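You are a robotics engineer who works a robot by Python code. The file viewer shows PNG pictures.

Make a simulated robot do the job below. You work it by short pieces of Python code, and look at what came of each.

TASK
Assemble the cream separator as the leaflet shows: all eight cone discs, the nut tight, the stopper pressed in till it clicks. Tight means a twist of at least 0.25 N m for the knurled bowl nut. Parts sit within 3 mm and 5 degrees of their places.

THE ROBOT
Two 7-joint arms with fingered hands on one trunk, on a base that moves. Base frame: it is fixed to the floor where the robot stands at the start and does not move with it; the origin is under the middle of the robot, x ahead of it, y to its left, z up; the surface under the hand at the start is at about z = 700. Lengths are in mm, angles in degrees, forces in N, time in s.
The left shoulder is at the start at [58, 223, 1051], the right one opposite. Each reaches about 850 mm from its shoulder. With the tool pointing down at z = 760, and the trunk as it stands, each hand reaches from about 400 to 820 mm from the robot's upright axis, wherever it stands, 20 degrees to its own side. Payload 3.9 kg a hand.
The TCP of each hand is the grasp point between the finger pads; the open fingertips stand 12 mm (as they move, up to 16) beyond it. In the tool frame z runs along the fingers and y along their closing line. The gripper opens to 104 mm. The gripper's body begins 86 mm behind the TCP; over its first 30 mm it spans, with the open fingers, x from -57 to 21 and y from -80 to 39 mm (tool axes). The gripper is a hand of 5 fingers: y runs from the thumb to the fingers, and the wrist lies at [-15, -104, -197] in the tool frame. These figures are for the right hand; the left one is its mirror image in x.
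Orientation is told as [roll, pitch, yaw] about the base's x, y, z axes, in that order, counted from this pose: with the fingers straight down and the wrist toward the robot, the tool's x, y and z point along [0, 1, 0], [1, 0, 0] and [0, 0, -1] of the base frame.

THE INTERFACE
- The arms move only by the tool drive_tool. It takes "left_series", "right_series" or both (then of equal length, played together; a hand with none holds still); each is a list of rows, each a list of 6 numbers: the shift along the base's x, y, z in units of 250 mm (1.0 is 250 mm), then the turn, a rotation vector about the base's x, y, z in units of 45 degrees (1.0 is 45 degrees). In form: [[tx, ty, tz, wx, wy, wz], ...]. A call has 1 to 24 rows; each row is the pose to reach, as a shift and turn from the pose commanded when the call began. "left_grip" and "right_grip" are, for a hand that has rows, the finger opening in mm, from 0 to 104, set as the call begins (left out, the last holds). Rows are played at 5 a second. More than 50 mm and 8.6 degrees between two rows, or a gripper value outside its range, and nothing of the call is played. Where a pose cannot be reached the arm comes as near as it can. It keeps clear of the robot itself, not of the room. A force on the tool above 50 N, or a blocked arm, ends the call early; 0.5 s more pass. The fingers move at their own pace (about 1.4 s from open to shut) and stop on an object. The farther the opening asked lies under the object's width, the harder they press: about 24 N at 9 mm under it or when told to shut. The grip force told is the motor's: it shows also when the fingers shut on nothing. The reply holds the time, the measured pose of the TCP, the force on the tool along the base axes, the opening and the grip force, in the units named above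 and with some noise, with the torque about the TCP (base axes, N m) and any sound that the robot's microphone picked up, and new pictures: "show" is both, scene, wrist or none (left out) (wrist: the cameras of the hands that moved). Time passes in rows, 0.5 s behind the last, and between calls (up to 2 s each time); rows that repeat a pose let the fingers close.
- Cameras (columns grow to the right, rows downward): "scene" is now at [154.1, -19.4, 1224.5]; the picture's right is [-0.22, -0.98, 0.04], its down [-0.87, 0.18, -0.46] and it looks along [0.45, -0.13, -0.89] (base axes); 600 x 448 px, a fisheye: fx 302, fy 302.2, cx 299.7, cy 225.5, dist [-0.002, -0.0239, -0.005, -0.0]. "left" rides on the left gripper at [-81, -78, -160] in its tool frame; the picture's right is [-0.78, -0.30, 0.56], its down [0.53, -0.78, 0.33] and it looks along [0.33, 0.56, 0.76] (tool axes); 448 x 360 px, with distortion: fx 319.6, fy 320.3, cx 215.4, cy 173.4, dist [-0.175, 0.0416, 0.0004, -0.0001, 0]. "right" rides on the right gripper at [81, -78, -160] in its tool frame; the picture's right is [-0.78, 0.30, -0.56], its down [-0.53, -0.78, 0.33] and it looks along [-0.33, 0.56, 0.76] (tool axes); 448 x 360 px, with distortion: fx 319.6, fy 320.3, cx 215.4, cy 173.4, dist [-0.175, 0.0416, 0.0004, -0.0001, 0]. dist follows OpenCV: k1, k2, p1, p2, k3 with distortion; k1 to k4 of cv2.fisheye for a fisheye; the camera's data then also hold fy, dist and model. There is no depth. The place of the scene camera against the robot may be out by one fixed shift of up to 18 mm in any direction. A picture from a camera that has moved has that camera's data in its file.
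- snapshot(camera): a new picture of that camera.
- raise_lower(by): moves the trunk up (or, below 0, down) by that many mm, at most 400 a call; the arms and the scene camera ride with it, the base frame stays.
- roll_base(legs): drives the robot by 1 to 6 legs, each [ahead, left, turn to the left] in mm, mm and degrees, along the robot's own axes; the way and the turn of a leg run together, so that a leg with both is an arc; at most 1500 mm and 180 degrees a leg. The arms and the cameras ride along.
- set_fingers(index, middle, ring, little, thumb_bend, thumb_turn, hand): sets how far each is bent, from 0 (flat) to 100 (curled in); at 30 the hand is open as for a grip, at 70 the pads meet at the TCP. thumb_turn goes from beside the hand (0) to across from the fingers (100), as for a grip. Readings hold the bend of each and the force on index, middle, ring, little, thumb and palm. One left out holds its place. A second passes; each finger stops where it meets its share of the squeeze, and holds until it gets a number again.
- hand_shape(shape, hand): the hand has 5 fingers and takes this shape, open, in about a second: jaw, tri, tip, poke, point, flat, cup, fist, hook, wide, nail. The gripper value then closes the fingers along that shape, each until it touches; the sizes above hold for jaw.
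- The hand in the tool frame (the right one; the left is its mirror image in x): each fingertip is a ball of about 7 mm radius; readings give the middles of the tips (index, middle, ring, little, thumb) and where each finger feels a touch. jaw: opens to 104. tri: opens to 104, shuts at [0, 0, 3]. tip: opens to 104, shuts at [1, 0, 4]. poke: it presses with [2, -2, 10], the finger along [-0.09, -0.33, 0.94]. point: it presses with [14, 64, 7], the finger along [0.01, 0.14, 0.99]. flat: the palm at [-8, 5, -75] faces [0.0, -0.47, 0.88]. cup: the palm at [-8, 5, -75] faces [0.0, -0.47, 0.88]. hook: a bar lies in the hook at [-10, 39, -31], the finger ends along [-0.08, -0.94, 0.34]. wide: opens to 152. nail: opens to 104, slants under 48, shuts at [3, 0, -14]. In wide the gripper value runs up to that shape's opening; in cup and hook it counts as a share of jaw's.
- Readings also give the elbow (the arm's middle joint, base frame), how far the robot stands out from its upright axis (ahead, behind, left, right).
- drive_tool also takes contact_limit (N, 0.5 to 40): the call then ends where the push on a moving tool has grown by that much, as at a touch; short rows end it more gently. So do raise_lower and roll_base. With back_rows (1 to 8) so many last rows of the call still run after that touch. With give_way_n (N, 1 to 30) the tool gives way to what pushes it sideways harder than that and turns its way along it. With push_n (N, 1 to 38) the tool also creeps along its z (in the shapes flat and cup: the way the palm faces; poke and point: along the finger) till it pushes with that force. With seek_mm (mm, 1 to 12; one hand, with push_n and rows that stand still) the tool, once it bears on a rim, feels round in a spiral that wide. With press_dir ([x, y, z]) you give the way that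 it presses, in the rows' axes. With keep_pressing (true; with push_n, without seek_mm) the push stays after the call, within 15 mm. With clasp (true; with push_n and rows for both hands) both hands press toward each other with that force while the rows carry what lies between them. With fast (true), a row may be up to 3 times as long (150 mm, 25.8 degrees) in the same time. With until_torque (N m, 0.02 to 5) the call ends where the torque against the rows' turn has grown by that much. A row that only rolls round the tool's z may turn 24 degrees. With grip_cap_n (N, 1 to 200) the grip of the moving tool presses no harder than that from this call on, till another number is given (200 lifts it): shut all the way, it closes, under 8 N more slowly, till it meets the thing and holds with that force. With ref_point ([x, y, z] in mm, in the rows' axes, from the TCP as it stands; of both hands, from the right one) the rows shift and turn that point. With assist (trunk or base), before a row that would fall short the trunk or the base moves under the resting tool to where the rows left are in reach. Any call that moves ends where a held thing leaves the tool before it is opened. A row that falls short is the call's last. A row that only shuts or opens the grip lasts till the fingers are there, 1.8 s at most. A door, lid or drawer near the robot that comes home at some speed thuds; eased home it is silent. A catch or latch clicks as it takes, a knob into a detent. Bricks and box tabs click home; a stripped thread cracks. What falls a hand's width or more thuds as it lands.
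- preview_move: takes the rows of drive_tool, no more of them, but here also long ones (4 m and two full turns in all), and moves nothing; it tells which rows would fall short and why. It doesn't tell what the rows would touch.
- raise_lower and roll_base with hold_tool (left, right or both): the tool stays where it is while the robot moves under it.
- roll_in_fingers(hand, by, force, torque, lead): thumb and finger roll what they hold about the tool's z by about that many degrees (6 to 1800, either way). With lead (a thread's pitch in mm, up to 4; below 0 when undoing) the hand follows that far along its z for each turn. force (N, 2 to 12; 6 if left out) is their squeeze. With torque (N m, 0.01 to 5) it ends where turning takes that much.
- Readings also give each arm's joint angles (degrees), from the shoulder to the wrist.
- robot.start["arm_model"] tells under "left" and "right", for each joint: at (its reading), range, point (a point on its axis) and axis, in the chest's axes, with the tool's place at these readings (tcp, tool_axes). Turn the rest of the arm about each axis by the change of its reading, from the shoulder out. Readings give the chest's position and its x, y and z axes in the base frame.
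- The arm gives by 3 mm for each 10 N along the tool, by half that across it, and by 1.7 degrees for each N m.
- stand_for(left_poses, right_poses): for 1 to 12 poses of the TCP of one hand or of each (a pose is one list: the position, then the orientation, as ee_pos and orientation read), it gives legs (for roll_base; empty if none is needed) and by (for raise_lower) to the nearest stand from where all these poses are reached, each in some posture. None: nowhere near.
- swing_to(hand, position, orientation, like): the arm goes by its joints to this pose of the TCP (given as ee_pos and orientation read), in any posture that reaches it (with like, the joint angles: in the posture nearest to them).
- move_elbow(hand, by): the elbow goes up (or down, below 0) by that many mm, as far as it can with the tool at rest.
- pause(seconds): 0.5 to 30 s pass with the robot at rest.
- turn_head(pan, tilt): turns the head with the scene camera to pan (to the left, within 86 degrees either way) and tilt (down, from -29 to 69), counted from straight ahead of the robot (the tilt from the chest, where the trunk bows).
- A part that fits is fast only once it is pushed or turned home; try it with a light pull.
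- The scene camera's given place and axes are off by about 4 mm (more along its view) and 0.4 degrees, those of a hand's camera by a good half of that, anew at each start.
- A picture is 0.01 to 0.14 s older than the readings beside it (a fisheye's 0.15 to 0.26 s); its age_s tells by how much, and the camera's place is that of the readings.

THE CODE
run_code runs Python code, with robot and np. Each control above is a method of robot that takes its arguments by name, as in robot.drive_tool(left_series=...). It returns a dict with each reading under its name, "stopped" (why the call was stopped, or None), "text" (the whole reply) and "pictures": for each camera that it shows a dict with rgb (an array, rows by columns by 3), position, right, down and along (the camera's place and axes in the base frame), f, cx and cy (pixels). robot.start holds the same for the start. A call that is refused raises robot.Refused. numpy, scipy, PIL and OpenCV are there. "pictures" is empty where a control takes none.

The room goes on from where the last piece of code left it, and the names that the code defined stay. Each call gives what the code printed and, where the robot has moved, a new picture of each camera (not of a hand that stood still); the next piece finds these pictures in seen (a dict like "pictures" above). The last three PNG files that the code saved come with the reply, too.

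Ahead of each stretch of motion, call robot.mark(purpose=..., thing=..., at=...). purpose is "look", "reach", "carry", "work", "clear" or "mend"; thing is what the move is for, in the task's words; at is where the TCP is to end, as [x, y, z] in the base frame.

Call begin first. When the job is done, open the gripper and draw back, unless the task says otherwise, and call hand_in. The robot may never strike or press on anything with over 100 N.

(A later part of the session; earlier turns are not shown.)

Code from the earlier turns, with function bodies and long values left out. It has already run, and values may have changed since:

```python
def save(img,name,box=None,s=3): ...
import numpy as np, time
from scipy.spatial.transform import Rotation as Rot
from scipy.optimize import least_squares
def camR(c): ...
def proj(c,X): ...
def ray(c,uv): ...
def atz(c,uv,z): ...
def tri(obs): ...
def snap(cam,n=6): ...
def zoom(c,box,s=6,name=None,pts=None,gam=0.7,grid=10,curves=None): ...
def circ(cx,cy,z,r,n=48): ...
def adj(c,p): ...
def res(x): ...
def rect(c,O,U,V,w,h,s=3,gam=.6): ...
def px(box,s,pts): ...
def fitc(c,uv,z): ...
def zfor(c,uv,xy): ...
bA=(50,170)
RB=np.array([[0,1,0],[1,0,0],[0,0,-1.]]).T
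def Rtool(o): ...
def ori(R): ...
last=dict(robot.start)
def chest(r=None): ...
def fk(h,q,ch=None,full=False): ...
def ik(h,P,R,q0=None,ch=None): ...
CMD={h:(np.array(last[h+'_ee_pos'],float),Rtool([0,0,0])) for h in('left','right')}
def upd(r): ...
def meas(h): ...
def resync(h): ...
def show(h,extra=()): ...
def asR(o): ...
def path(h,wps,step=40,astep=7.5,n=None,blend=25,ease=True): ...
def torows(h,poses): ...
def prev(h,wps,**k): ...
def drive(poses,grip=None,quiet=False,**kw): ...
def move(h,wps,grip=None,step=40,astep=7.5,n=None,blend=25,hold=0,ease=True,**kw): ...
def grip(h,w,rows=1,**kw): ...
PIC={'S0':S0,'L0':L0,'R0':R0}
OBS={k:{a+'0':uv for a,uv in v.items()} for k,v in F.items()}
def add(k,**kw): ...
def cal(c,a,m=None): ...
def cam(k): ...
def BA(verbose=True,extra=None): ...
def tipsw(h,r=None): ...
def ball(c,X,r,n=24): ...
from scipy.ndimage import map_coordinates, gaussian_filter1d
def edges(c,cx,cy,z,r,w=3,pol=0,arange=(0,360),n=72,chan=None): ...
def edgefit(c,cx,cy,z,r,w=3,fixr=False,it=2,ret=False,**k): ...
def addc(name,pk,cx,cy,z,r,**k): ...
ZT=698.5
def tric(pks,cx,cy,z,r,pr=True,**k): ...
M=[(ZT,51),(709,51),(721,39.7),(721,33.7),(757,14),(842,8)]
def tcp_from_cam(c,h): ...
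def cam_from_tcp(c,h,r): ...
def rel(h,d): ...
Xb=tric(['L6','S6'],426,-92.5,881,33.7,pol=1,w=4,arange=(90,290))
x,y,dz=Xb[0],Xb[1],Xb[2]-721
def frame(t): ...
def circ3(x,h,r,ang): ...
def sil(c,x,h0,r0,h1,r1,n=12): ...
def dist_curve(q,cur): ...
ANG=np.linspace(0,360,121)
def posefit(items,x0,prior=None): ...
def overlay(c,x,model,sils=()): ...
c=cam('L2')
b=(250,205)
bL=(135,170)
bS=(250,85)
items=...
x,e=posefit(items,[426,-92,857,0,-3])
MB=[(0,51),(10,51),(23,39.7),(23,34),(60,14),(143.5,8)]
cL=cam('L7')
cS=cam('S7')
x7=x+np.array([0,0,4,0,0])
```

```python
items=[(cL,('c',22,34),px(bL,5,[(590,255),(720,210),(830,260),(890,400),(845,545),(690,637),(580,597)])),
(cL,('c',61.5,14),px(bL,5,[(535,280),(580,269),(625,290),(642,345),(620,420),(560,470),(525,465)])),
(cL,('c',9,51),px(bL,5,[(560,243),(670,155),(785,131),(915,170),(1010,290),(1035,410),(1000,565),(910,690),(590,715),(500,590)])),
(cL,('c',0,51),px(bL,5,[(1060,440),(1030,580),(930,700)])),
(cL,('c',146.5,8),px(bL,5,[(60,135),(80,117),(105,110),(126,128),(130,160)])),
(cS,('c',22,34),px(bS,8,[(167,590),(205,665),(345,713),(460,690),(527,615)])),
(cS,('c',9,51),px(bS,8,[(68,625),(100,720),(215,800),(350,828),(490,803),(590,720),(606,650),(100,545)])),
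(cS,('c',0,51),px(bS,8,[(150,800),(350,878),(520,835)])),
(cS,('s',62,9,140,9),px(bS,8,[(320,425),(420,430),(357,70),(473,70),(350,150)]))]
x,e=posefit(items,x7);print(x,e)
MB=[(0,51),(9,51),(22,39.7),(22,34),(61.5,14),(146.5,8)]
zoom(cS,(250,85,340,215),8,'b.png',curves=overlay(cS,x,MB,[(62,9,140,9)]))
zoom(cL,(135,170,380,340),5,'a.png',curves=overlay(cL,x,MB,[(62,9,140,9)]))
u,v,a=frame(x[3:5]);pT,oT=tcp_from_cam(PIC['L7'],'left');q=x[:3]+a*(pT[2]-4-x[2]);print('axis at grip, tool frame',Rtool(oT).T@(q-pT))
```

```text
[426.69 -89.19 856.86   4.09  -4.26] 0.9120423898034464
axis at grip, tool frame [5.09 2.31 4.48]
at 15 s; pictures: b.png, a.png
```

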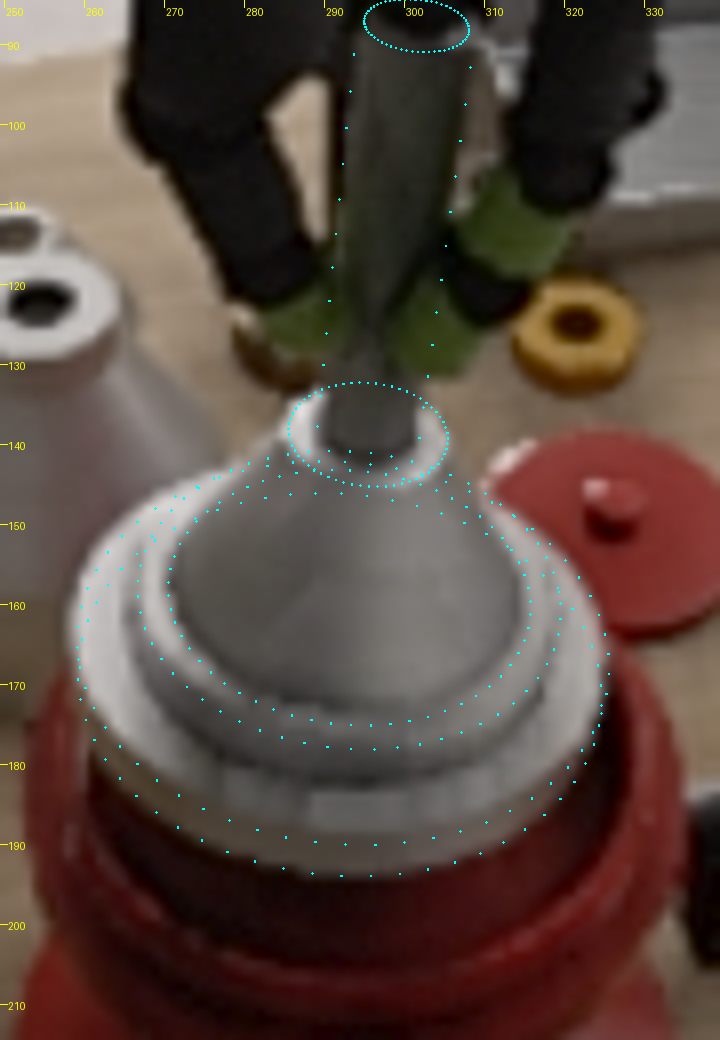

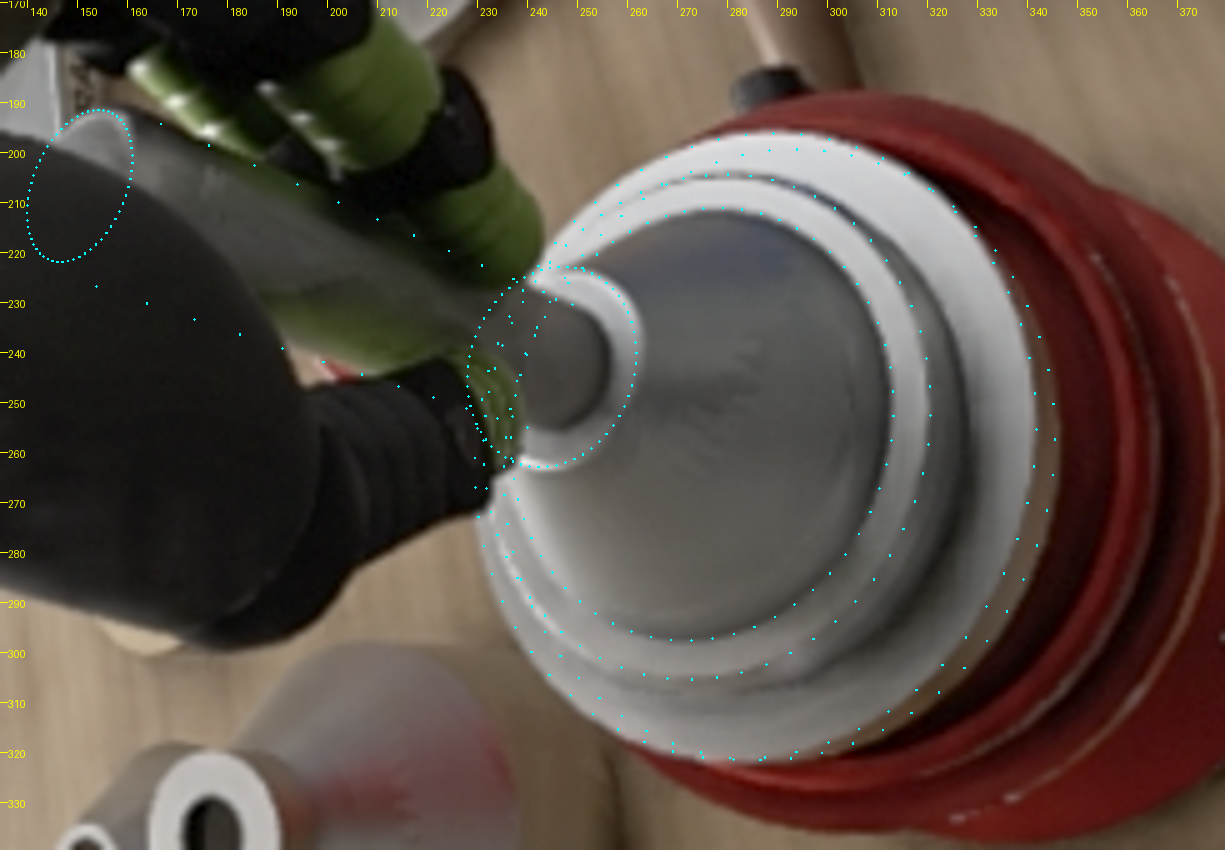

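```python
b2=(250,205);b3=(140,130);b5=(135,180);s5=(250,65)
V={'T':[('L2','cb',px(b2,9,[(470,280),(630,226),(800,290),(908,510),(840,720),(650,812),(480,760)])),
('L2','ct',px(b2,9,[(470,352),(525,338),(610,380),(645,470),(600,570),(520,602),(440,582),(405,540)])),
('L2','top',px(b2,9,[(91,362),(120,282),(190,256),(245,282),(264,345),(228,425),(160,455),(110,430)])),
('L2','ft',px(b2,9,[(260,550),(330,295),(480,158),(670,104),(670,962),(450,895),(310,745)])),
('L3','cb',px(b3,6,[(640,515),(790,458),(940,520),(1018,700),(960,880),(780,976),(680,955)])),
('L3','ct',px(b3,6,[(597,565),(650,543),(715,580),(742,655),(700,750),(600,780),(545,740)])),
('L3','ft',px(b3,6,[(556,535),(650,420),(760,368),(855,360),(830,1115),(640,1050),(490,780)])),
('L3','top',px(b3,6,[(65,445),(95,410),(125,398),(160,412),(173,460)])),
('S0','top',px(bA,6,[(853,560),(886,523),(919,558),(886,592)])),
('S0','ft',px(bA,6,[(845,725),(1120,605),(1020,560),(870,650)])),
('S0','cb',px(bA,6,[(893,740),(930,800),(1000,818),(1070,785),(1105,700),(1070,625)]))],
'5':[('L5','cb',px(b5,6,[(670,240),(830,180),(990,250),(1072,420),(1000,610),(830,695),(700,655)])),
('L5','ct',px(b5,6,[(650,275),(705,253),(765,285),(790,355),(760,440),(690,497),(660,492)])),
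('L5','ft',px(b5,6,[(660,200),(790,105),(930,82),(1090,130),(1210,280),(1242,440),(1190,640),(1060,790),(700,775),(590,650)])),
('L5','top',px(b5,6,[(105,128),(140,92),(175,80),(205,105),(213,150)])),
('S5','cb',px(s5,8,[(178,660),(215,745),(360,797),(500,760),(553,680)])),
('S5','ft',px(s5,8,[(79,720),(120,830),(220,900),(360,925),(500,900),(610,820),(641,730),(110,620),(610,620)])),
('S5','tube',px(s5,8,[(322,500),(422,500),(355,120),(473,120)]))],
'7':[(k,n,it[2]) for it,(k,n) in zip(items,[('L7','cb'),('L7','ct'),('L7','ft'),('L7','fb'),('L7','top'),('S7','cb'),('S7','ft'),('S7','fb'),('S7','tube')])]}
CC={k:cam(k) for k in('L2','L3','S0','L5','S5','L7','S7')}
def f(z):
    m=dict(cb=z[0:2],ct=z[2:4],top=z[4:6],ft=z[6:8],fb=(0,z[7]));X={'T':np.r_[z[9:12],0,0],'5':z[12:17],'7':z[17:22]};r=[]
    for k,L in V.items():
        for pk,n,q in L:
            c=CC[pk]
            if n=='tube':
                ds=np.array([dist_curve(q,proj(c,l)) for l in sil(c,X[k],62,z[8],140,z[8])]);r+=list(ds[np.abs(ds).argmin(0),np.arange(len(q))])
            else: r+=list(dist_curve(q,proj(c,circ3(X[k],*m[n],ANG))))
    return np.r_[r,(z[11]-ZT)/2]
s=least_squares(f,np.r_[22,34,61.5,14,146.5,8,9,51,9,304.3,72,ZT,423.5,-91.5,883,1,-1,x],loss='soft_l1',f_scale=0.7)
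print(s.x[:12],s.x[12:17],s.x[17:],np.sqrt(np.mean(s.fun**2)))
x=s.x[17:];u,v,a=frame(x[3:5]);q=x[:3]+a*(pT[2]-4-x[2]);print('axis at grip, tool frame',Rtool(oT).T@(q-pT))
```

```text
[ 24.33  33.38  59.72  13.85 144.84   7.42  11.86  50.42   8.59 303.76  71.82 699.4 ] [422.15 -90.14 884.5    1.56  -2.2 ] [425.   -88.1  858.28   4.87  -5.09] 0.7481182348012796
axis at grip, tool frame [4.5  2.3  4.67]
at 15 s; pictures: none, as the robot has not moved
```

```python
def level(h,x,target,pT):
    """new commanded pose so that the part (pose x) is upright with its reference point at target"""
    a=frame(x[3:5])[2];ax=np.cross(a,[0,0,1.]);n=np.linalg.norm(ax)
    Rc=Rot.from_rotvec(ax/max(n,1e-9)*np.arcsin(n)).as_matrix()
    pnew=np.array(target)+Rc@(pT-x[:3])
    return CMD[h][0]+(pnew-pT),Rc@CMD[h][1]
SP=np.array([425.9,-92.3])
p,R=level('left',x,[*SP,861],pT);print(p,ori(R))
move('left',[(p,R)],n=3,hold=1)
show('left',['fingertips'])
PIC['L8']=snap('left',3);PIC['S8']=snap('scene',3);cL=cam('L8');cS=cam('S8')
print(tcp_from_cam(PIC['L8'],'left'))
MB=[(0,50.4),(11.9,50.4),(24.3,39.7),(24.3,33.4),(59.7,13.85),(144.8,7.4)]
x8=np.r_[SP,861,0,0]
zoom(cS,(250,80,340,215),8,'b.png',curves=overlay(cS,x8,MB,[(62,8.6,140,8.6)]))
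zoom(cL,(135,170,380,340),5,'a.png',curves=overlay(cL,x8,MB,[(62,8.6,140,8.6)]))
```

```text
[420.57 -89.21 958.33] [  3.94  -5.72 -80.49]
left t 15.7 pos [419.2, -88.6, 957.6] ori [3.8, -5.8, -80.2] F [0.2, -0.4, -3.0] T [-0.01, 0.03, -0.02] w 6.9 gf 11.0 ff [6.6, 12.0, 0.0, 0.0, 9.4, 0.1] | stopped: None
   > left_touch: [[-4.8, 4.1, 4.0], [5.4, 8.2, 4.9], -, -, [0.2, -8.9, 2.9]]
   > left joints allow a turn about the tool's z of: [130.0, -120.0]
left t 15.7 pos [419.2, -88.6, 957.6] ori [3.8, -5.8, -80.2] F [0.2, -0.4, -3.0] T [-0.01, 0.03, -0.02] w 6.9 gf 11.0 ff [6.6, 12.0, 0.0, 0.0, 9.4, 0.1] | stopped: None
    fingertips [[-10.2, 6.7, 4.2], [7.7, 10.5, 4.8], [24.5, -4.1, -65.3], [37.1, -5.6, -71.5], [0.4, -13.8, 2.9]]
   > left_touch: [[-4.8, 4.1, 4.0], [5.4, 8.2, 4.9], -, -, [0.2, -8.9, 2.9]]
   > left joints allow a turn about the tool's z of: [130.0, -120.0]
(array([418.78, -88.83, 956.66]), array([  3.97,  -5.74, -80.26]))
at 16 s; pictures: scene, left, b.png, a.png
```

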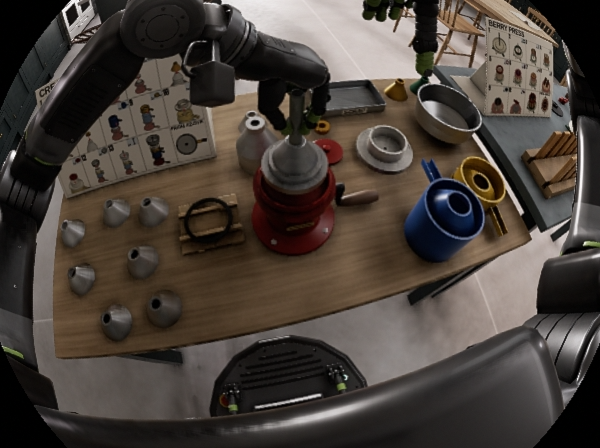

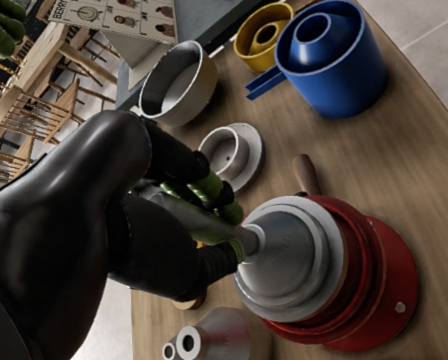

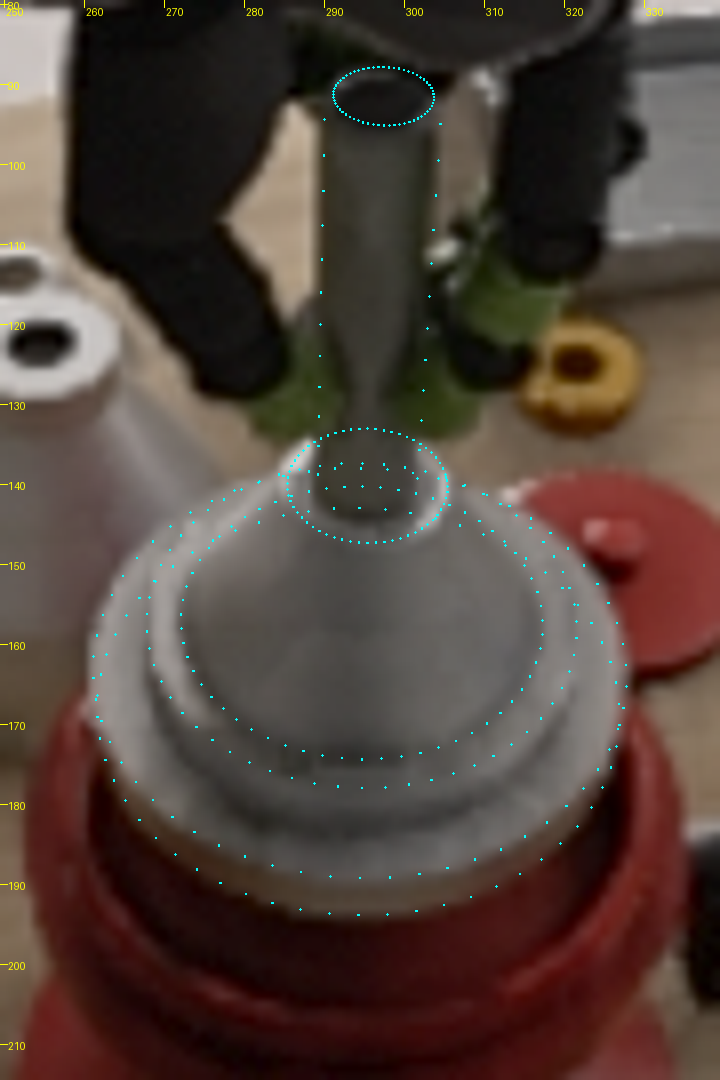

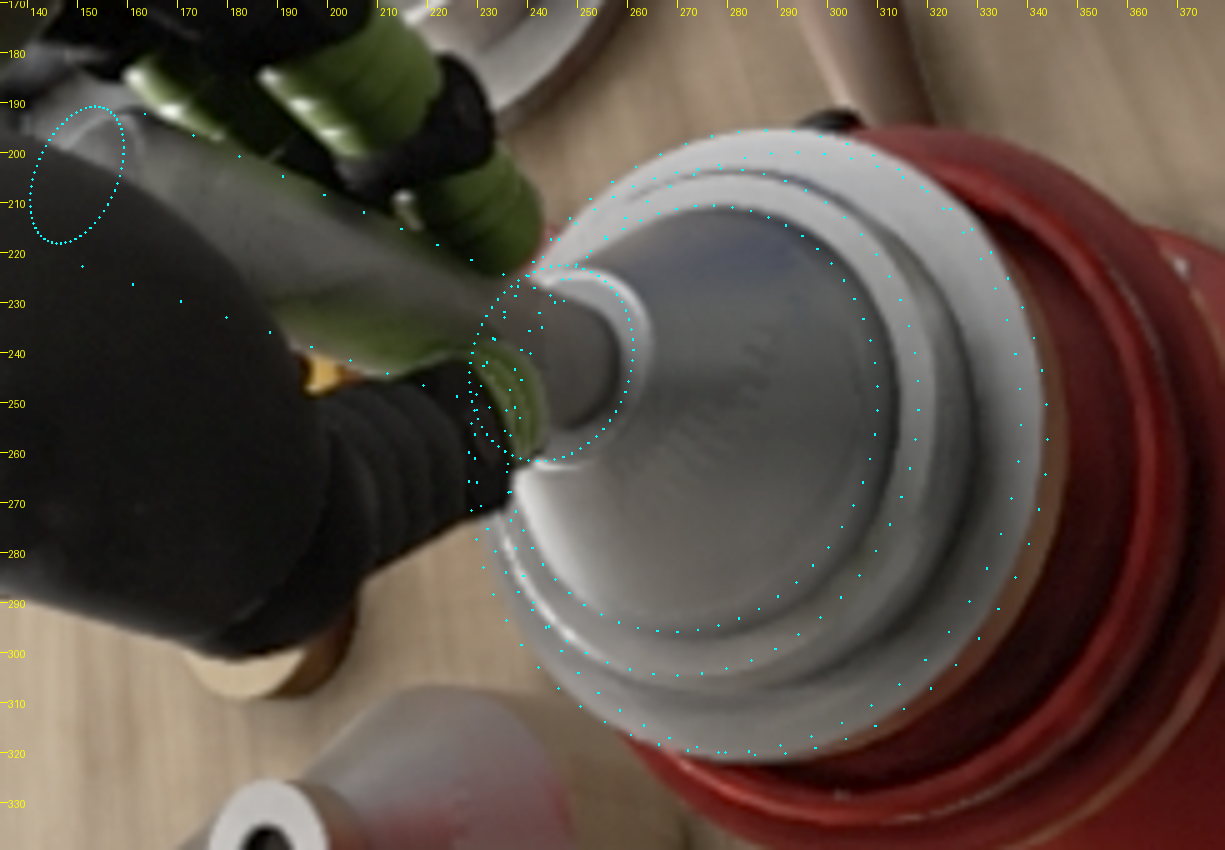

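```python
def search(c,p,nn,w,pol,chan=None):
    img=(c['rgb']/255.)**0.8;t=np.c_[-nn[:,1],nn[:,0]];s=np.arange(-w-1,w+1.01,0.1);out=[];st=[]
    for i in range(len(p)):
        q=p[i]+s[:,None]*nn[i]
        if q[:,0].min()<1 or q[:,1].min()<1 or q[:,0].max()>img.shape[1]-2 or q[:,1].max()>img.shape[0]-2: continue
        pr=np.mean([[map_coordinates(img[...,k],[(q+o*t[i])[:,1],(q+o*t[i])[:,0]],order=1) for k in range(3)] for o in(-1,0,1)],0)
        g=gaussian_filter1d(pr,5,axis=1,order=1)
        gg=np.array(chan)@g if chan is not None else np.linalg.norm(g,axis=0) if pol==0 else pol*g.mean(0)
        j=10+np.argmax(gg[10:-10])
        if j in(10,len(s)-11) or gg[j]<0.0012: continue
        out.append(q[j])
    return np.array(out).reshape(-1,2)
def edges3(c,x,h,r,ar,w,pol,n=24,chan=None):
    """ar: angle range relative to the direction toward the camera"""
    d=c['position']-x[:3];a=np.degrees(np.arctan2(d[1],d[0]))+np.linspace(ar[0],ar[1],n)
    p=proj(c,circ3(x,h,r,a));t=proj(c,circ3(x,h,r,a+.5))-p;t/=np.linalg.norm(t,axis=1)[:,None];nn=np.c_[t[:,1],-t[:,0]]
    nn*=np.sign(((proj(c,circ3(x,h,r+1,a))-p)*nn).sum(1))[:,None]
    return search(c,p,nn,w,pol,chan)
def edgesS(c,x,m,w,pol,n=10,chan=None,sides=(0,1)):
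    out=[np.zeros((0,2))]
    for i,l in enumerate(sil(c,x,*m,n=n)):
        if i not in sides: continue
        p=proj(c,l);t=p[-1]-p[0];t/=np.linalg.norm(t);nn=np.array([t[1],-t[0]])
        ax=proj(c,circ3(x,m[0],0,[0]))[0];nn*=np.sign((p[0]-ax)@nn)
        out.append(search(c,p,np.tile(nn,(n,1)),w,pol,chan))
    return np.vstack(out)
def autofit(spec,x0,ws=(5,3,2),prior=None):
    x=np.array(x0,float)
    for w in ws:
        its=[]
        for c,m,ar,pol,*ch in spec:
            ww=w if c['model']!='fisheye' else max(1.5,w*0.6);ch=ch[0] if ch else None
            q=edges3(c,x,m[1],m[2],ar,ww,pol,chan=ch) if m[0]=='c' else edgesS(c,x,m[1:],ww,pol,chan=ch,sides=ar or (0,1))
            if len(q): its.append((c,m,q))
        x,e=posefit(its,x,prior)
    return x,e,its
def specB(cL,cS): return [(cL,('c',24.3,33.4),(-110,120),1),(cL,('c',59.7,13.85),(-100,100),-1),(cL,('c',11.9,50.4),(-130,130),-1),(cL,('c',0,50.4),(-40,40),0),
 (cS,('c',24.3,33.4),(-110,110),1),(cS,('c',11.9,50.4),(-130,130),-1),(cS,('c',0,50.4),(-50,50),-1),(cS,('s',110,8.6,138,8.6),None,0)]
x,e,its=autofit(specB(cL,cS),x8+np.array([-2,1,-1,0,0]));print(x,e)
zoom(cS,(250,80,340,215),8,'b.png',curves=overlay(cS,x,MB,[(62,8.6,140,8.6)]),pts=np.vstack([q for c,m,q in its if c is cS]))
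zoom(cL,(135,170,380,340),5,'a.png',curves=overlay(cL,x,MB,[(62,8.6,140,8.6)]),pts=np.vstack([q for c,m,q in its if c is cL]))
print(tric(['L8','S8'],426,-92,836,55.4,pol=1,w=2.5,arange=(100,260)))
```

```text
[422.67 -90.16 863.95  -0.81   0.05] 0.6492461963958451
   [array([424.3, -91. , 836. ,  55.4,  64. ]), array([426. , -92.6, 836. ,  56. ,  72. ])] -> [423.88 -91.37 838.05] [-0.7 -0.9 -0.5  0.4]
[423.88 -91.37 838.05]
at 16 s; pictures: b.png, a.png
```

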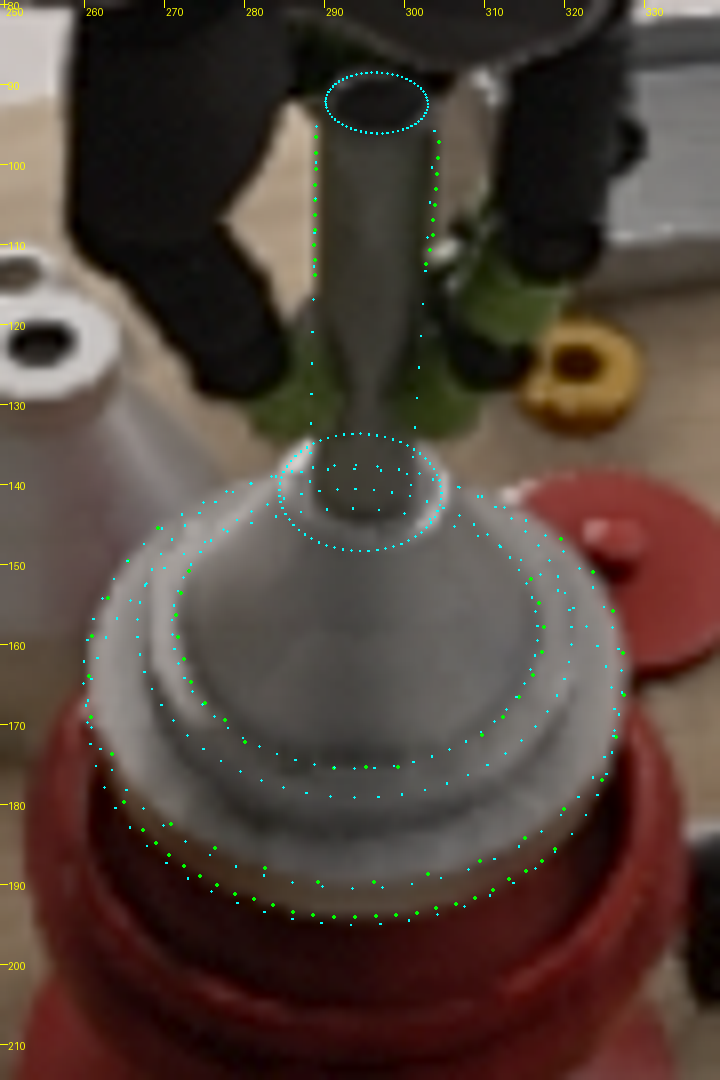

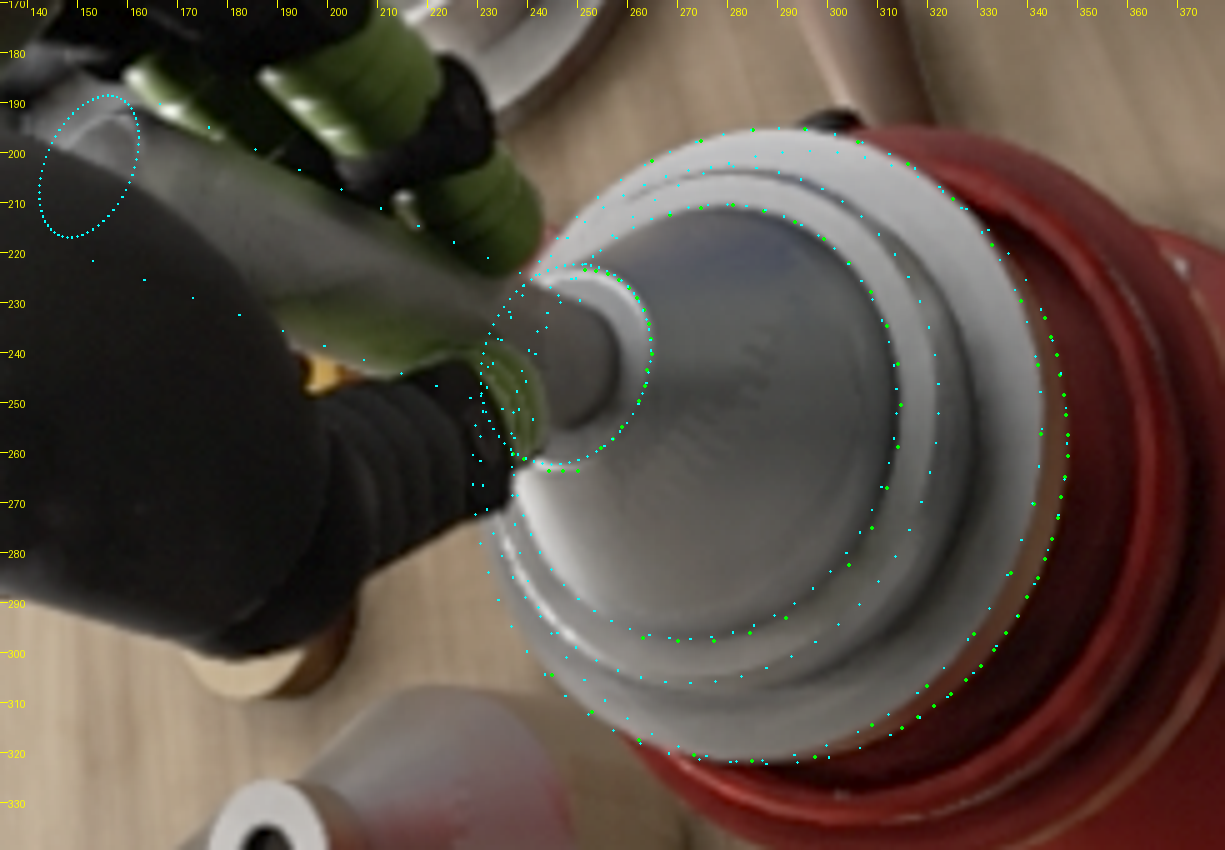

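```python
robot.mark(purpose='carry',thing='bowl base',at=[421,-90,925])
move('left',[(rel('left',(0.8,-1.0,-1)),None),(rel('left',(0.8,-1.0,-38)),None)],step=4,blend=1,ease=False,contact_limit=4)
```

```text
left t 18.4 pos [419.7, -89.5, 922.9] ori [3.9, -5.7, -80.1] F [1.5, -1.2, -1.8] T [-0.02, 0.04, -0.01] w 6.9 gf 11.6 ff [5.5, 14.3, 0.0, 0.0, 11.2, 0.0] | stopped: stopped in row 10 (left hand): the force on the tool changed by as much as was asked; the commanded pose now lies on the row's line, as far along as the tool got
   > left_touch: [[-5.8, 4.7, 3.9], [6.2, 7.3, 5.0], -, -, [-1.2, -9.0, 2.9]]
   > left joints allow a turn about the tool's z of: [130.0, -120.0]
   > stopped in row 10 (left hand): the force on the tool changed by as much as was asked; the commanded pose now lies on the row's line, as far along as the tool got
at 18 s; pictures: scene, left
```

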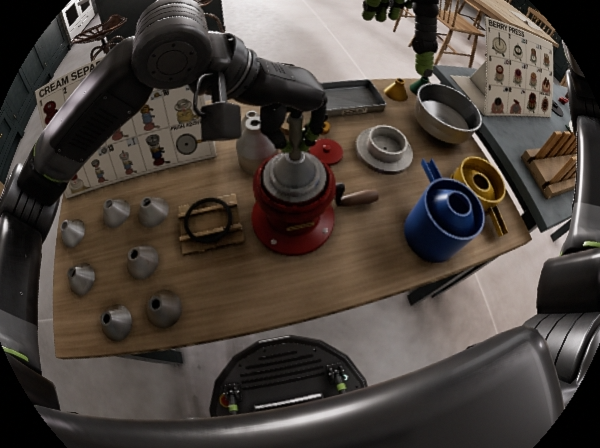

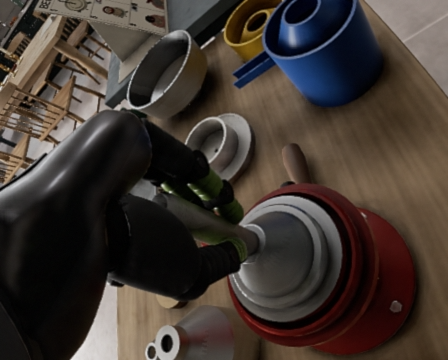

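```python
PIC['L9']=snap('left',3);PIC['S9']=snap('scene',3);cL=cam('L9');cS=cam('S9')
x,e,its=autofit(specB(cL,cS),np.r_[SP,829.5,0,0]);print(x,e)
print(tric(['L9','S9'],426,-92,836,55.4,pol=1,w=2.5,arange=(100,260)))
def Rgrasp(h,yaw,side=0,pitch=0):
    """side: lean of the wrist to the hand's own side (deg); pitch>0: wrist leans back"""
    sg=-1 if h=='left' else 1
    return (Rot.from_euler('z',yaw,degrees=True)*Rot.from_euler('y',-pitch,degrees=True)*Rot.from_euler('x',sg*side,degrees=True)).as_matrix()@RB
for yaw in(0,-15,-30):
    for nm,P in[('ring',(444,74,722)),('above',(426,-92,1000)),('seat',(426,-92,848))]:
        q,e,a=ik('left',np.array(P),Rgrasp('left',yaw,30)); print(nm,yaw,q.round(0),round(e,1),round(a,1),fk('left',q,full=True)[2][3].round(0))
```

```text
[427.33 -92.61 829.07  -2.41   1.25] 0.5734906688775668
   [array([426.2, -91.6, 836. ,  55.8,  72. ]), array([425.3, -92.5, 836. ,  55.9,  70. ])] -> [428.17 -93.11 831.95] [-0.1 -0.1 -0.1  0.1]
[428.17 -93.11 831.95]
ring 0 [ 33.  42. -47. 125.  27. -62.  71.] 0.0 0.0 [172. 431. 825.]
above 0 [111.  20. -79. 120.  64. -80. 113.] 0.0 0.0 [ 366.  316. 1118.]
seat 0 [ 75.  19. -75. 123.  32. -86. 104.] 0.0 0.0 [349. 309. 926.]
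ring -15 [ 41.  47. -52. 119.  46. -52.  53.] 0.0 0.0 [191. 450. 856.]
above -15 [103.  23. -72. 117.  68. -74.  92.] 0.0 0.0 [ 366.  333. 1078.]
seat -15 [ 71.  22. -68. 120.  41. -75.  83.] 0.0 0.0 [334. 327. 908.]
ring -30 [ 48.  48. -57. 111.  68. -48.  29.] 0.0 0.0 [213. 453. 877.]
above -30 [ 98.  24. -68. 112.  78. -69.  69.] 0.0 0.0 [ 366.  338. 1054.]
seat -30 [ 74.  25. -69. 115.  56. -64.  64.] 0.0 0.0 [336. 342. 925.]
at 18 s; pictures: none, as the robot has not moved
```

```python
robot.mark(purpose='clear',thing='bowl base',at=[420,-88,1005])
upd(robot.set_fingers(index=25,middle=0,ring=0,little=0,thumb_bend=25,hand='left'))
show('left',['fingertips','bend'])
```

```text
left t 19.7 pos [419.7, -89.1, 923.0] ori [3.9, -5.7, -80.1] F [-0.8, -0.9, -0.2] T [-0.01, 0.03, 0.0] w 75.1 gf 0.0 ff [0.0, 0.0, 0.0, 0.1, 0.0, 0.1] | stopped: None
    fingertips [[-9.3, 29.2, 8.5], [8.5, 32.3, 9.9], [26.9, -5.3, -54.7], [36.2, -8.1, -60.0], [9.9, -59.2, 0.7]]
    bend [49.0, 47.0, 95.0, 96.0, 34.0, 100.0]
at 20 s; pictures: scene, left
```

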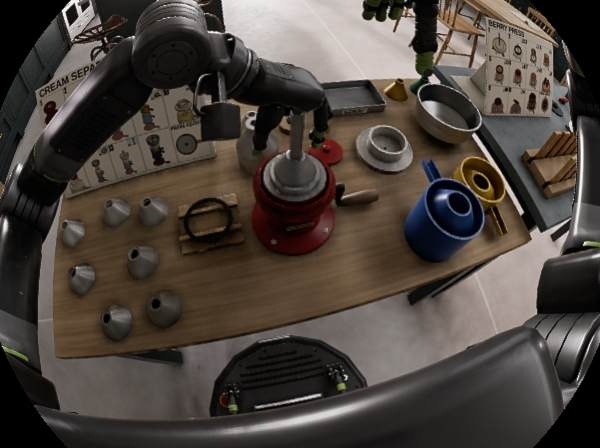

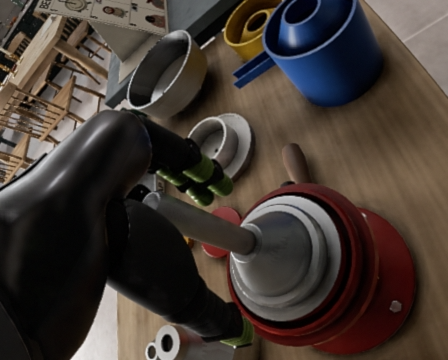

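```python
robot.mark(purpose='reach',thing='rubber ring',at=[444,74,724])
Rr=Rgrasp('left',-25,30)
move('left',[((420,-88,1012),None),((436,30,1000),Rgrasp('left',-52,15)),((444,74,880),Rgrasp('left',-32,26)),((444,74,790),Rr)],step=42,blend=20)
show('left',['fingertips','bend','joint angles'])
PIC['L10']=snap('left',3);PIC['S10']=snap('scene',3)
zoom(PIC['L10'],(0,0,448,360),3,'a.png',grid=20)
```

```text
left t 23.7 pos [444.0, 74.1, 791.0] ori [-30.1, -0.1, -25.1] F [-0.5, 0.4, 0.3] T [-0.01, 0.01, 0.0] w 113.5 gf 0.0 ff [0.0, 0.0, 0.1, 0.0, 0.1, 0.0] | stopped: None
   > left joints allow a turn about the tool's z of: [200.0, -130.0]
left t 23.7 pos [444.0, 74.1, 791.0] ori [-30.1, -0.1, -25.1] F [-0.5, 0.4, 0.3] T [-0.01, 0.01, 0.0] w 113.5 gf 0.0 ff [0.0, 0.0, 0.1, 0.0, 0.1, 0.0] | stopped: None
    fingertips [[-7.2, 65.8, -0.4], [10.4, 106.7, -20.5], [27.7, 31.9, -15.9], [36.5, 16.8, -24.9], [9.6, -62.4, -0.1]]
    bend [25.0, 0.0, 58.0, 71.0, 27.0, 100.0]
    joint angles [52.8, 49.1, -52.0, 119.7, 65.3, -56.6, 42.6]
   > left joints allow a turn about the tool's z of: [200.0, -130.0]
at 24 s; pictures: scene, left, a.png
```

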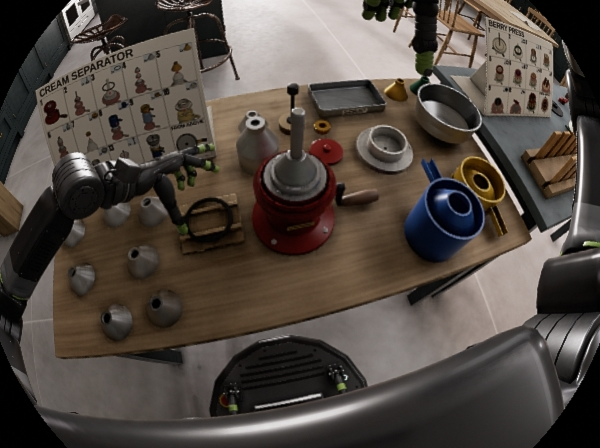

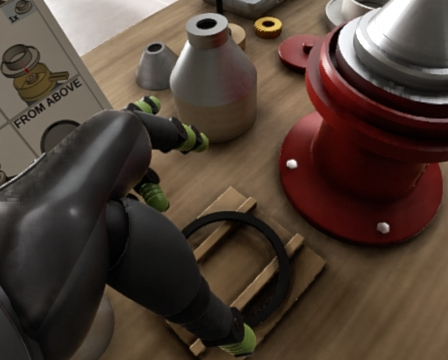

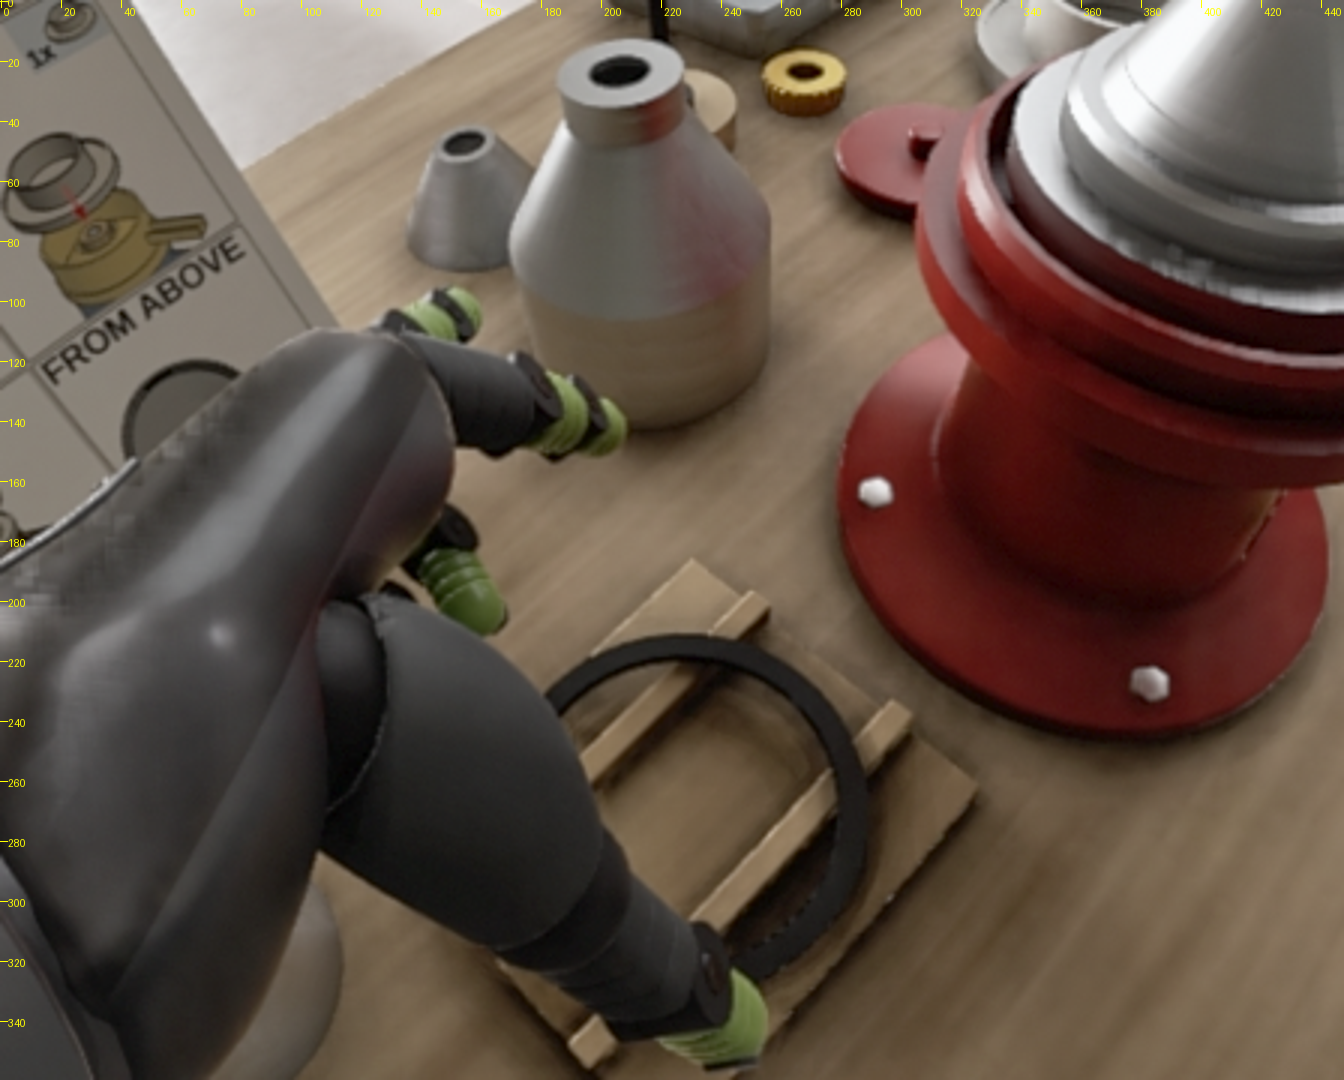

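```python
upd(robot.set_fingers(ring=0,little=0,thumb_turn=94,hand='left'))
show('left',['fingertips','bend'])
c=cam('L10')
zoom(c,(160,180,335,360),6,'a.png',curves=[proj(c,circ(444.4,74.3,722,r)) for r in(42,49)])
zoom(c,(125,0,330,150),6,'b.png')
```

```text
left t 25.0 pos [443.9, 74.0, 791.0] ori [-30.1, -0.1, -25.1] F [0.7, 0.3, 0.5] T [-0.02, 0.04, -0.02] w 114.3 gf 0.1 ff [0.1, 0.0, 0.1, 0.1, 0.0, 0.0] | stopped: None
    fingertips [[-7.2, 65.8, -0.4], [10.4, 106.7, -20.5], [28.6, 48.8, -11.8], [38.3, 32.2, -20.9], [-8.8, -63.6, 0.2]]
    bend [25.0, 0.0, 40.0, 55.0, 24.0, 91.0]
at 25 s; pictures: scene, a.png, b.png
```

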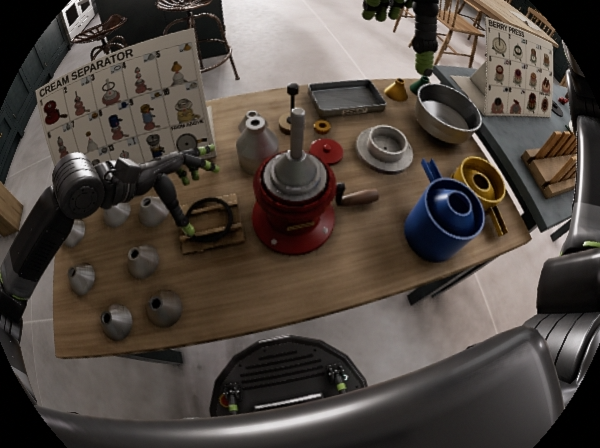

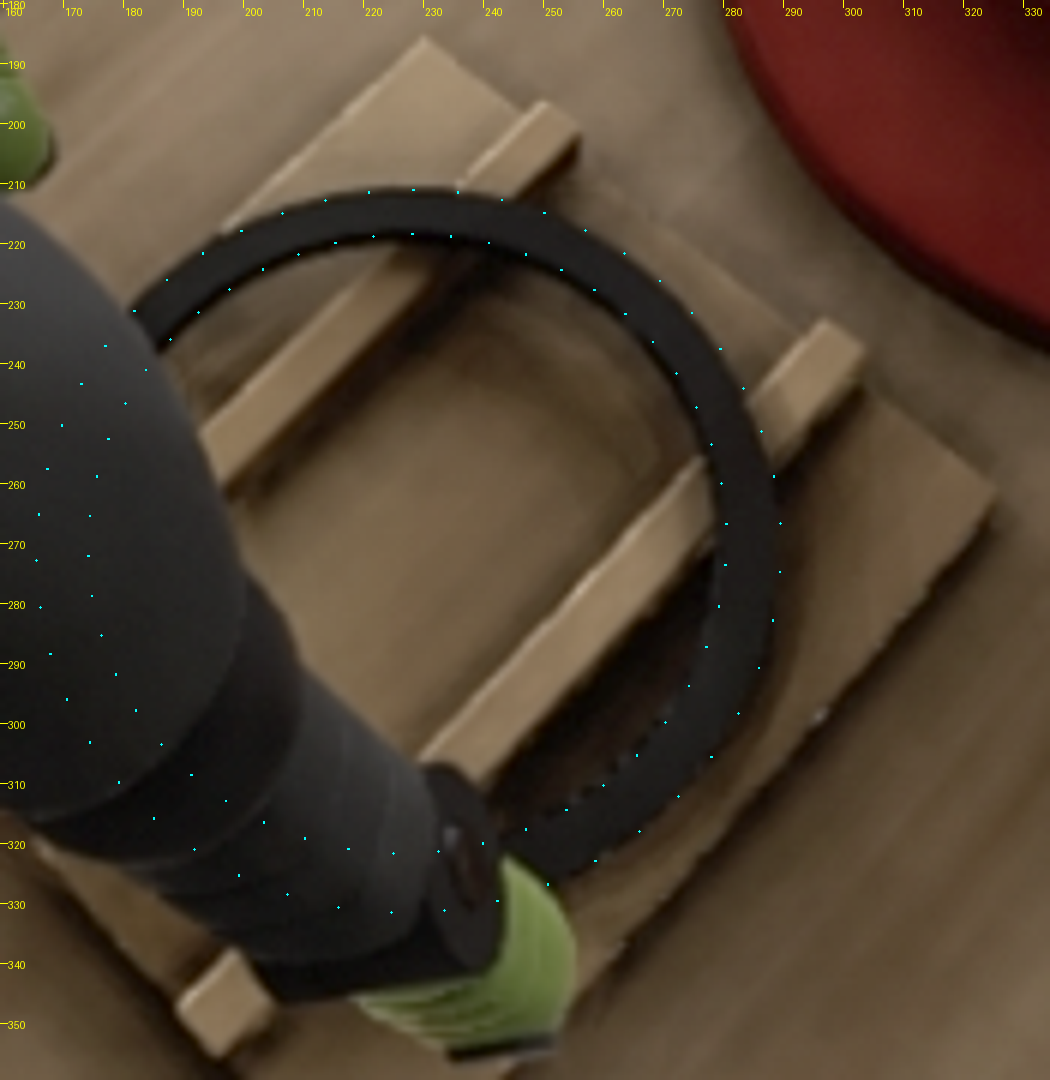

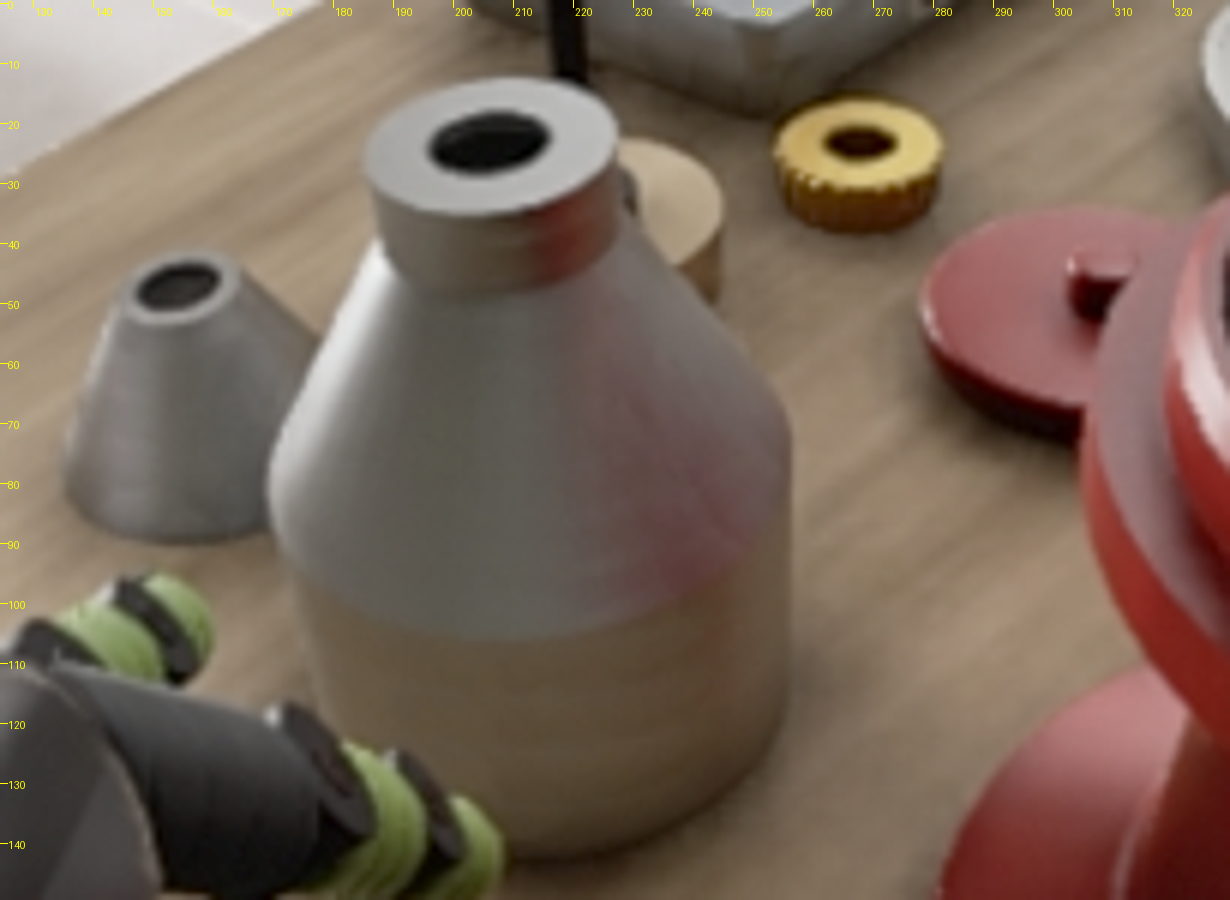

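```python
P1=lambda box,s,p:tuple(px(box,s,[p])[0])
b=(160,180);b2=(125,0)
add('standc',L10=P1(b,6,(424,36)));add('standc4',L10=P1(b,6,(997,490)))
add('railA',L10=P1(b,6,(826,320)),L0=P1((270,0),4,(685,1103)),L2=P1((160,110),5,(286,660)))
add('railB',L10=P1(b,6,(545,101)),L0=P1((270,0),4,(597,970)))
add('bolt2',L10=P1((0,0),3,(1150,682)))
add('bolt3',L10=P1((0,0),3,(876,491)),L2=P1((160,110),5,(123,539)))
add('nut',L10=P1(b2,6,(861,143)));add('disc8',L10=P1(b2,6,(179,285)))
addc('hood','L10',588.8,-47,814.4,19,pol=0)
o=addc('ring','L10',444.4,74.3,721.5,49,pol=1,arange=(170,400),w=3)
del OBS['standc4']['S0']
BA()
c=cam('L10')
for z in(718,720,722): print(edgefit(c,444.4,74.3,z,49,pol=1,arange=(190,380)),edgefit(c,444.4,74.3,z,41.5,pol=-1,arange=(250,380)))
```

```text
hood L10 [591.85 -47.91 814.4   19.55  72.  ]
ring L10 [445.    74.98 721.5   49.8   59.  ]
{'S': array([ 5.42, 10.77, -5.25,  0.02, -0.06,  0.18]), 'L': array([0.65, 2.48, 1.78, 0.06, 0.  , 0.08]), 'R': array([ 1.16,  1.15, -0.67, -0.04, -0.06,  0.26])} cost 17.67190654628135
hood [588.02 -45.97 815.06] [1.09 0.72 1.29]
disc8 [700.9  -46.41 741.61] [1.75 0.95 1.81]
stoptop [ 677.62 -139.45  827.46] [2.29 1.24 2.56]
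stopbase [ 679.03 -140.19  724.76] [2.43 1.33 3.27]
nut [ 657.05 -211.16  715.36] [1.82 1.46 1.86]
float [ 577.76 -199.93  722.26] [3.14 1.69 4.9 ]
spindle [426.26 -91.58 856.19] [0.89 0.87 1.22]
plate [426.26 -91.88 828.11] [0.89 0.88 1.26]
leaf [619.33  49.38 700.51] [1.99 0.89 2.43]
standc [502.23  15.38 708.02] [1.1  0.85 2.15]
standc2 [386.91 134.68 704.11] [0.79 0.62 2.1 ]
disc3 [500.84 201.08 738.45] [1.33 1.3  3.19]
ring [444.19  74.94 720.53] [0.77 0.61 1.79]
chamb [ 560.99 -341.61  716.27] [2.64 2.92 4.49]
chambrim [ 562.58 -341.69  745.09] [1.88 2.09 2.57]
bolt [ 378.18 -143.59  716.69] [0.88 1.1  1.55]
yellowhole [ 413.81 -537.56  746.74] [2.3  5.46 5.59]
tubetop [305.06  71.89 841.51] [0.99 0.75 2.22]
flange [303.77  72.5  710.15] [0.93 0.75 2.68]
bolt2 [374.5  -44.61 714.83] [0.63 0.76 1.36]
standc3 [497.02 138.7  707.11] [1.16 0.72 2.12]
standc4 [392.6   10.13 705.09] [0.74 1.08 2.25]
topdisc [ 775.46 -472.8   756.24] [4.65 4.49 3.05]
dot [633.95 110.52 745.89] [1.54 0.83 1.98]
step [304.64  73.06 720.79] [1.61 1.19 4.58]
railA [424.29  12.55 718.72] [0.74 0.84 1.83]
railB [477.04  13.89 716.08] [1.   0.93 2.39]
bolt3 [474.47 -40.   715.39] [1.51 1.77 2.82]
[444.93  74.88 718.    50.58  61.  ] [444.69  74.91 718.    41.69  69.  ]
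[444.36  75.23 720.    50.19  61.  ] [444.15  75.24 720.    41.36  69.  ]
[443.96  75.39 722.    49.6   61.  ] [443.62  75.57 722.    41.01  69.  ]
at 25 s; pictures: none, as the robot has not moved
```

```python
G=np.array([-8,0,2.3])
PR=np.array([444.3,75,716.5])-Rr@G;print(PR)
move('left',[(PR+np.array([0,0,18]),None)],n=12)
show('left',['fingertips','bend'])
PIC['L11']=snap('left',3);c=cam('L11');pT,oT=tcp_from_cam(PIC['L11'],'left');print(pT,oT)
T=pT+np.array(last['left_fingertips'])@Rtool(oT).T;print(T)
print(edgefit(c,444.4,74.3,720,50,pol=1,arange=(190,380)),edgefit(c,444.4,74.3,720,41.4,pol=-1,arange=(250,380)))
zoom(c,(110,80,350,360),4,'a.png',curves=[proj(c,circ(444.3,75,720.5,r)) for r in(41.3,50)]+[ball(c,t,7) for t in T])
```

```text
[447.71  82.32 714.49]
left t 28.0 pos [448.1, 81.1, 731.5] ori [-30.1, 0.0, -25.1] F [-0.1, -0.2, 0.8] T [-0.02, -0.03, -0.01] w 115.8 gf 0.1 ff [0.0, 0.1, 0.0, 0.1, 0.0, 0.0] | stopped: None
   > left joints allow a turn about the tool's z of: [190.0, -140.0]
left t 28.0 pos [448.1, 81.1, 731.5] ori [-30.1, 0.0, -25.1] F [-0.1, -0.2, 0.8] T [-0.02, -0.03, -0.01] w 115.8 gf 0.1 ff [0.0, 0.1, 0.0, 0.1, 0.0, 0.0] | stopped: None
    fingertips [[-7.2, 65.8, -0.4], [10.5, 107.7, -21.2], [30.4, 70.6, -12.7], [49.6, 67.1, -29.1], [-9.5, -64.8, 0.2]]
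    bend [25.0, 0.0, 22.0, 17.0, 18.0, 95.0]
   > left joints allow a turn about the tool's z of: [190.0, -140.0]
[448.42  81.64 732.22] [-30.2   -0.11 -25.21]
[[505.38  48.17 736.32]
 [554.25  53.63 745.48]
 [526.22  81.12 728.05]
 [533.63 105.09 732.56]
 [386.25 101.73 736.7 ]]
[444.25  74.49 720.    49.85  63.  ] [443.14  75.42 720.    41.42  72.  ]
at 28 s; pictures: scene, left, a.png
```

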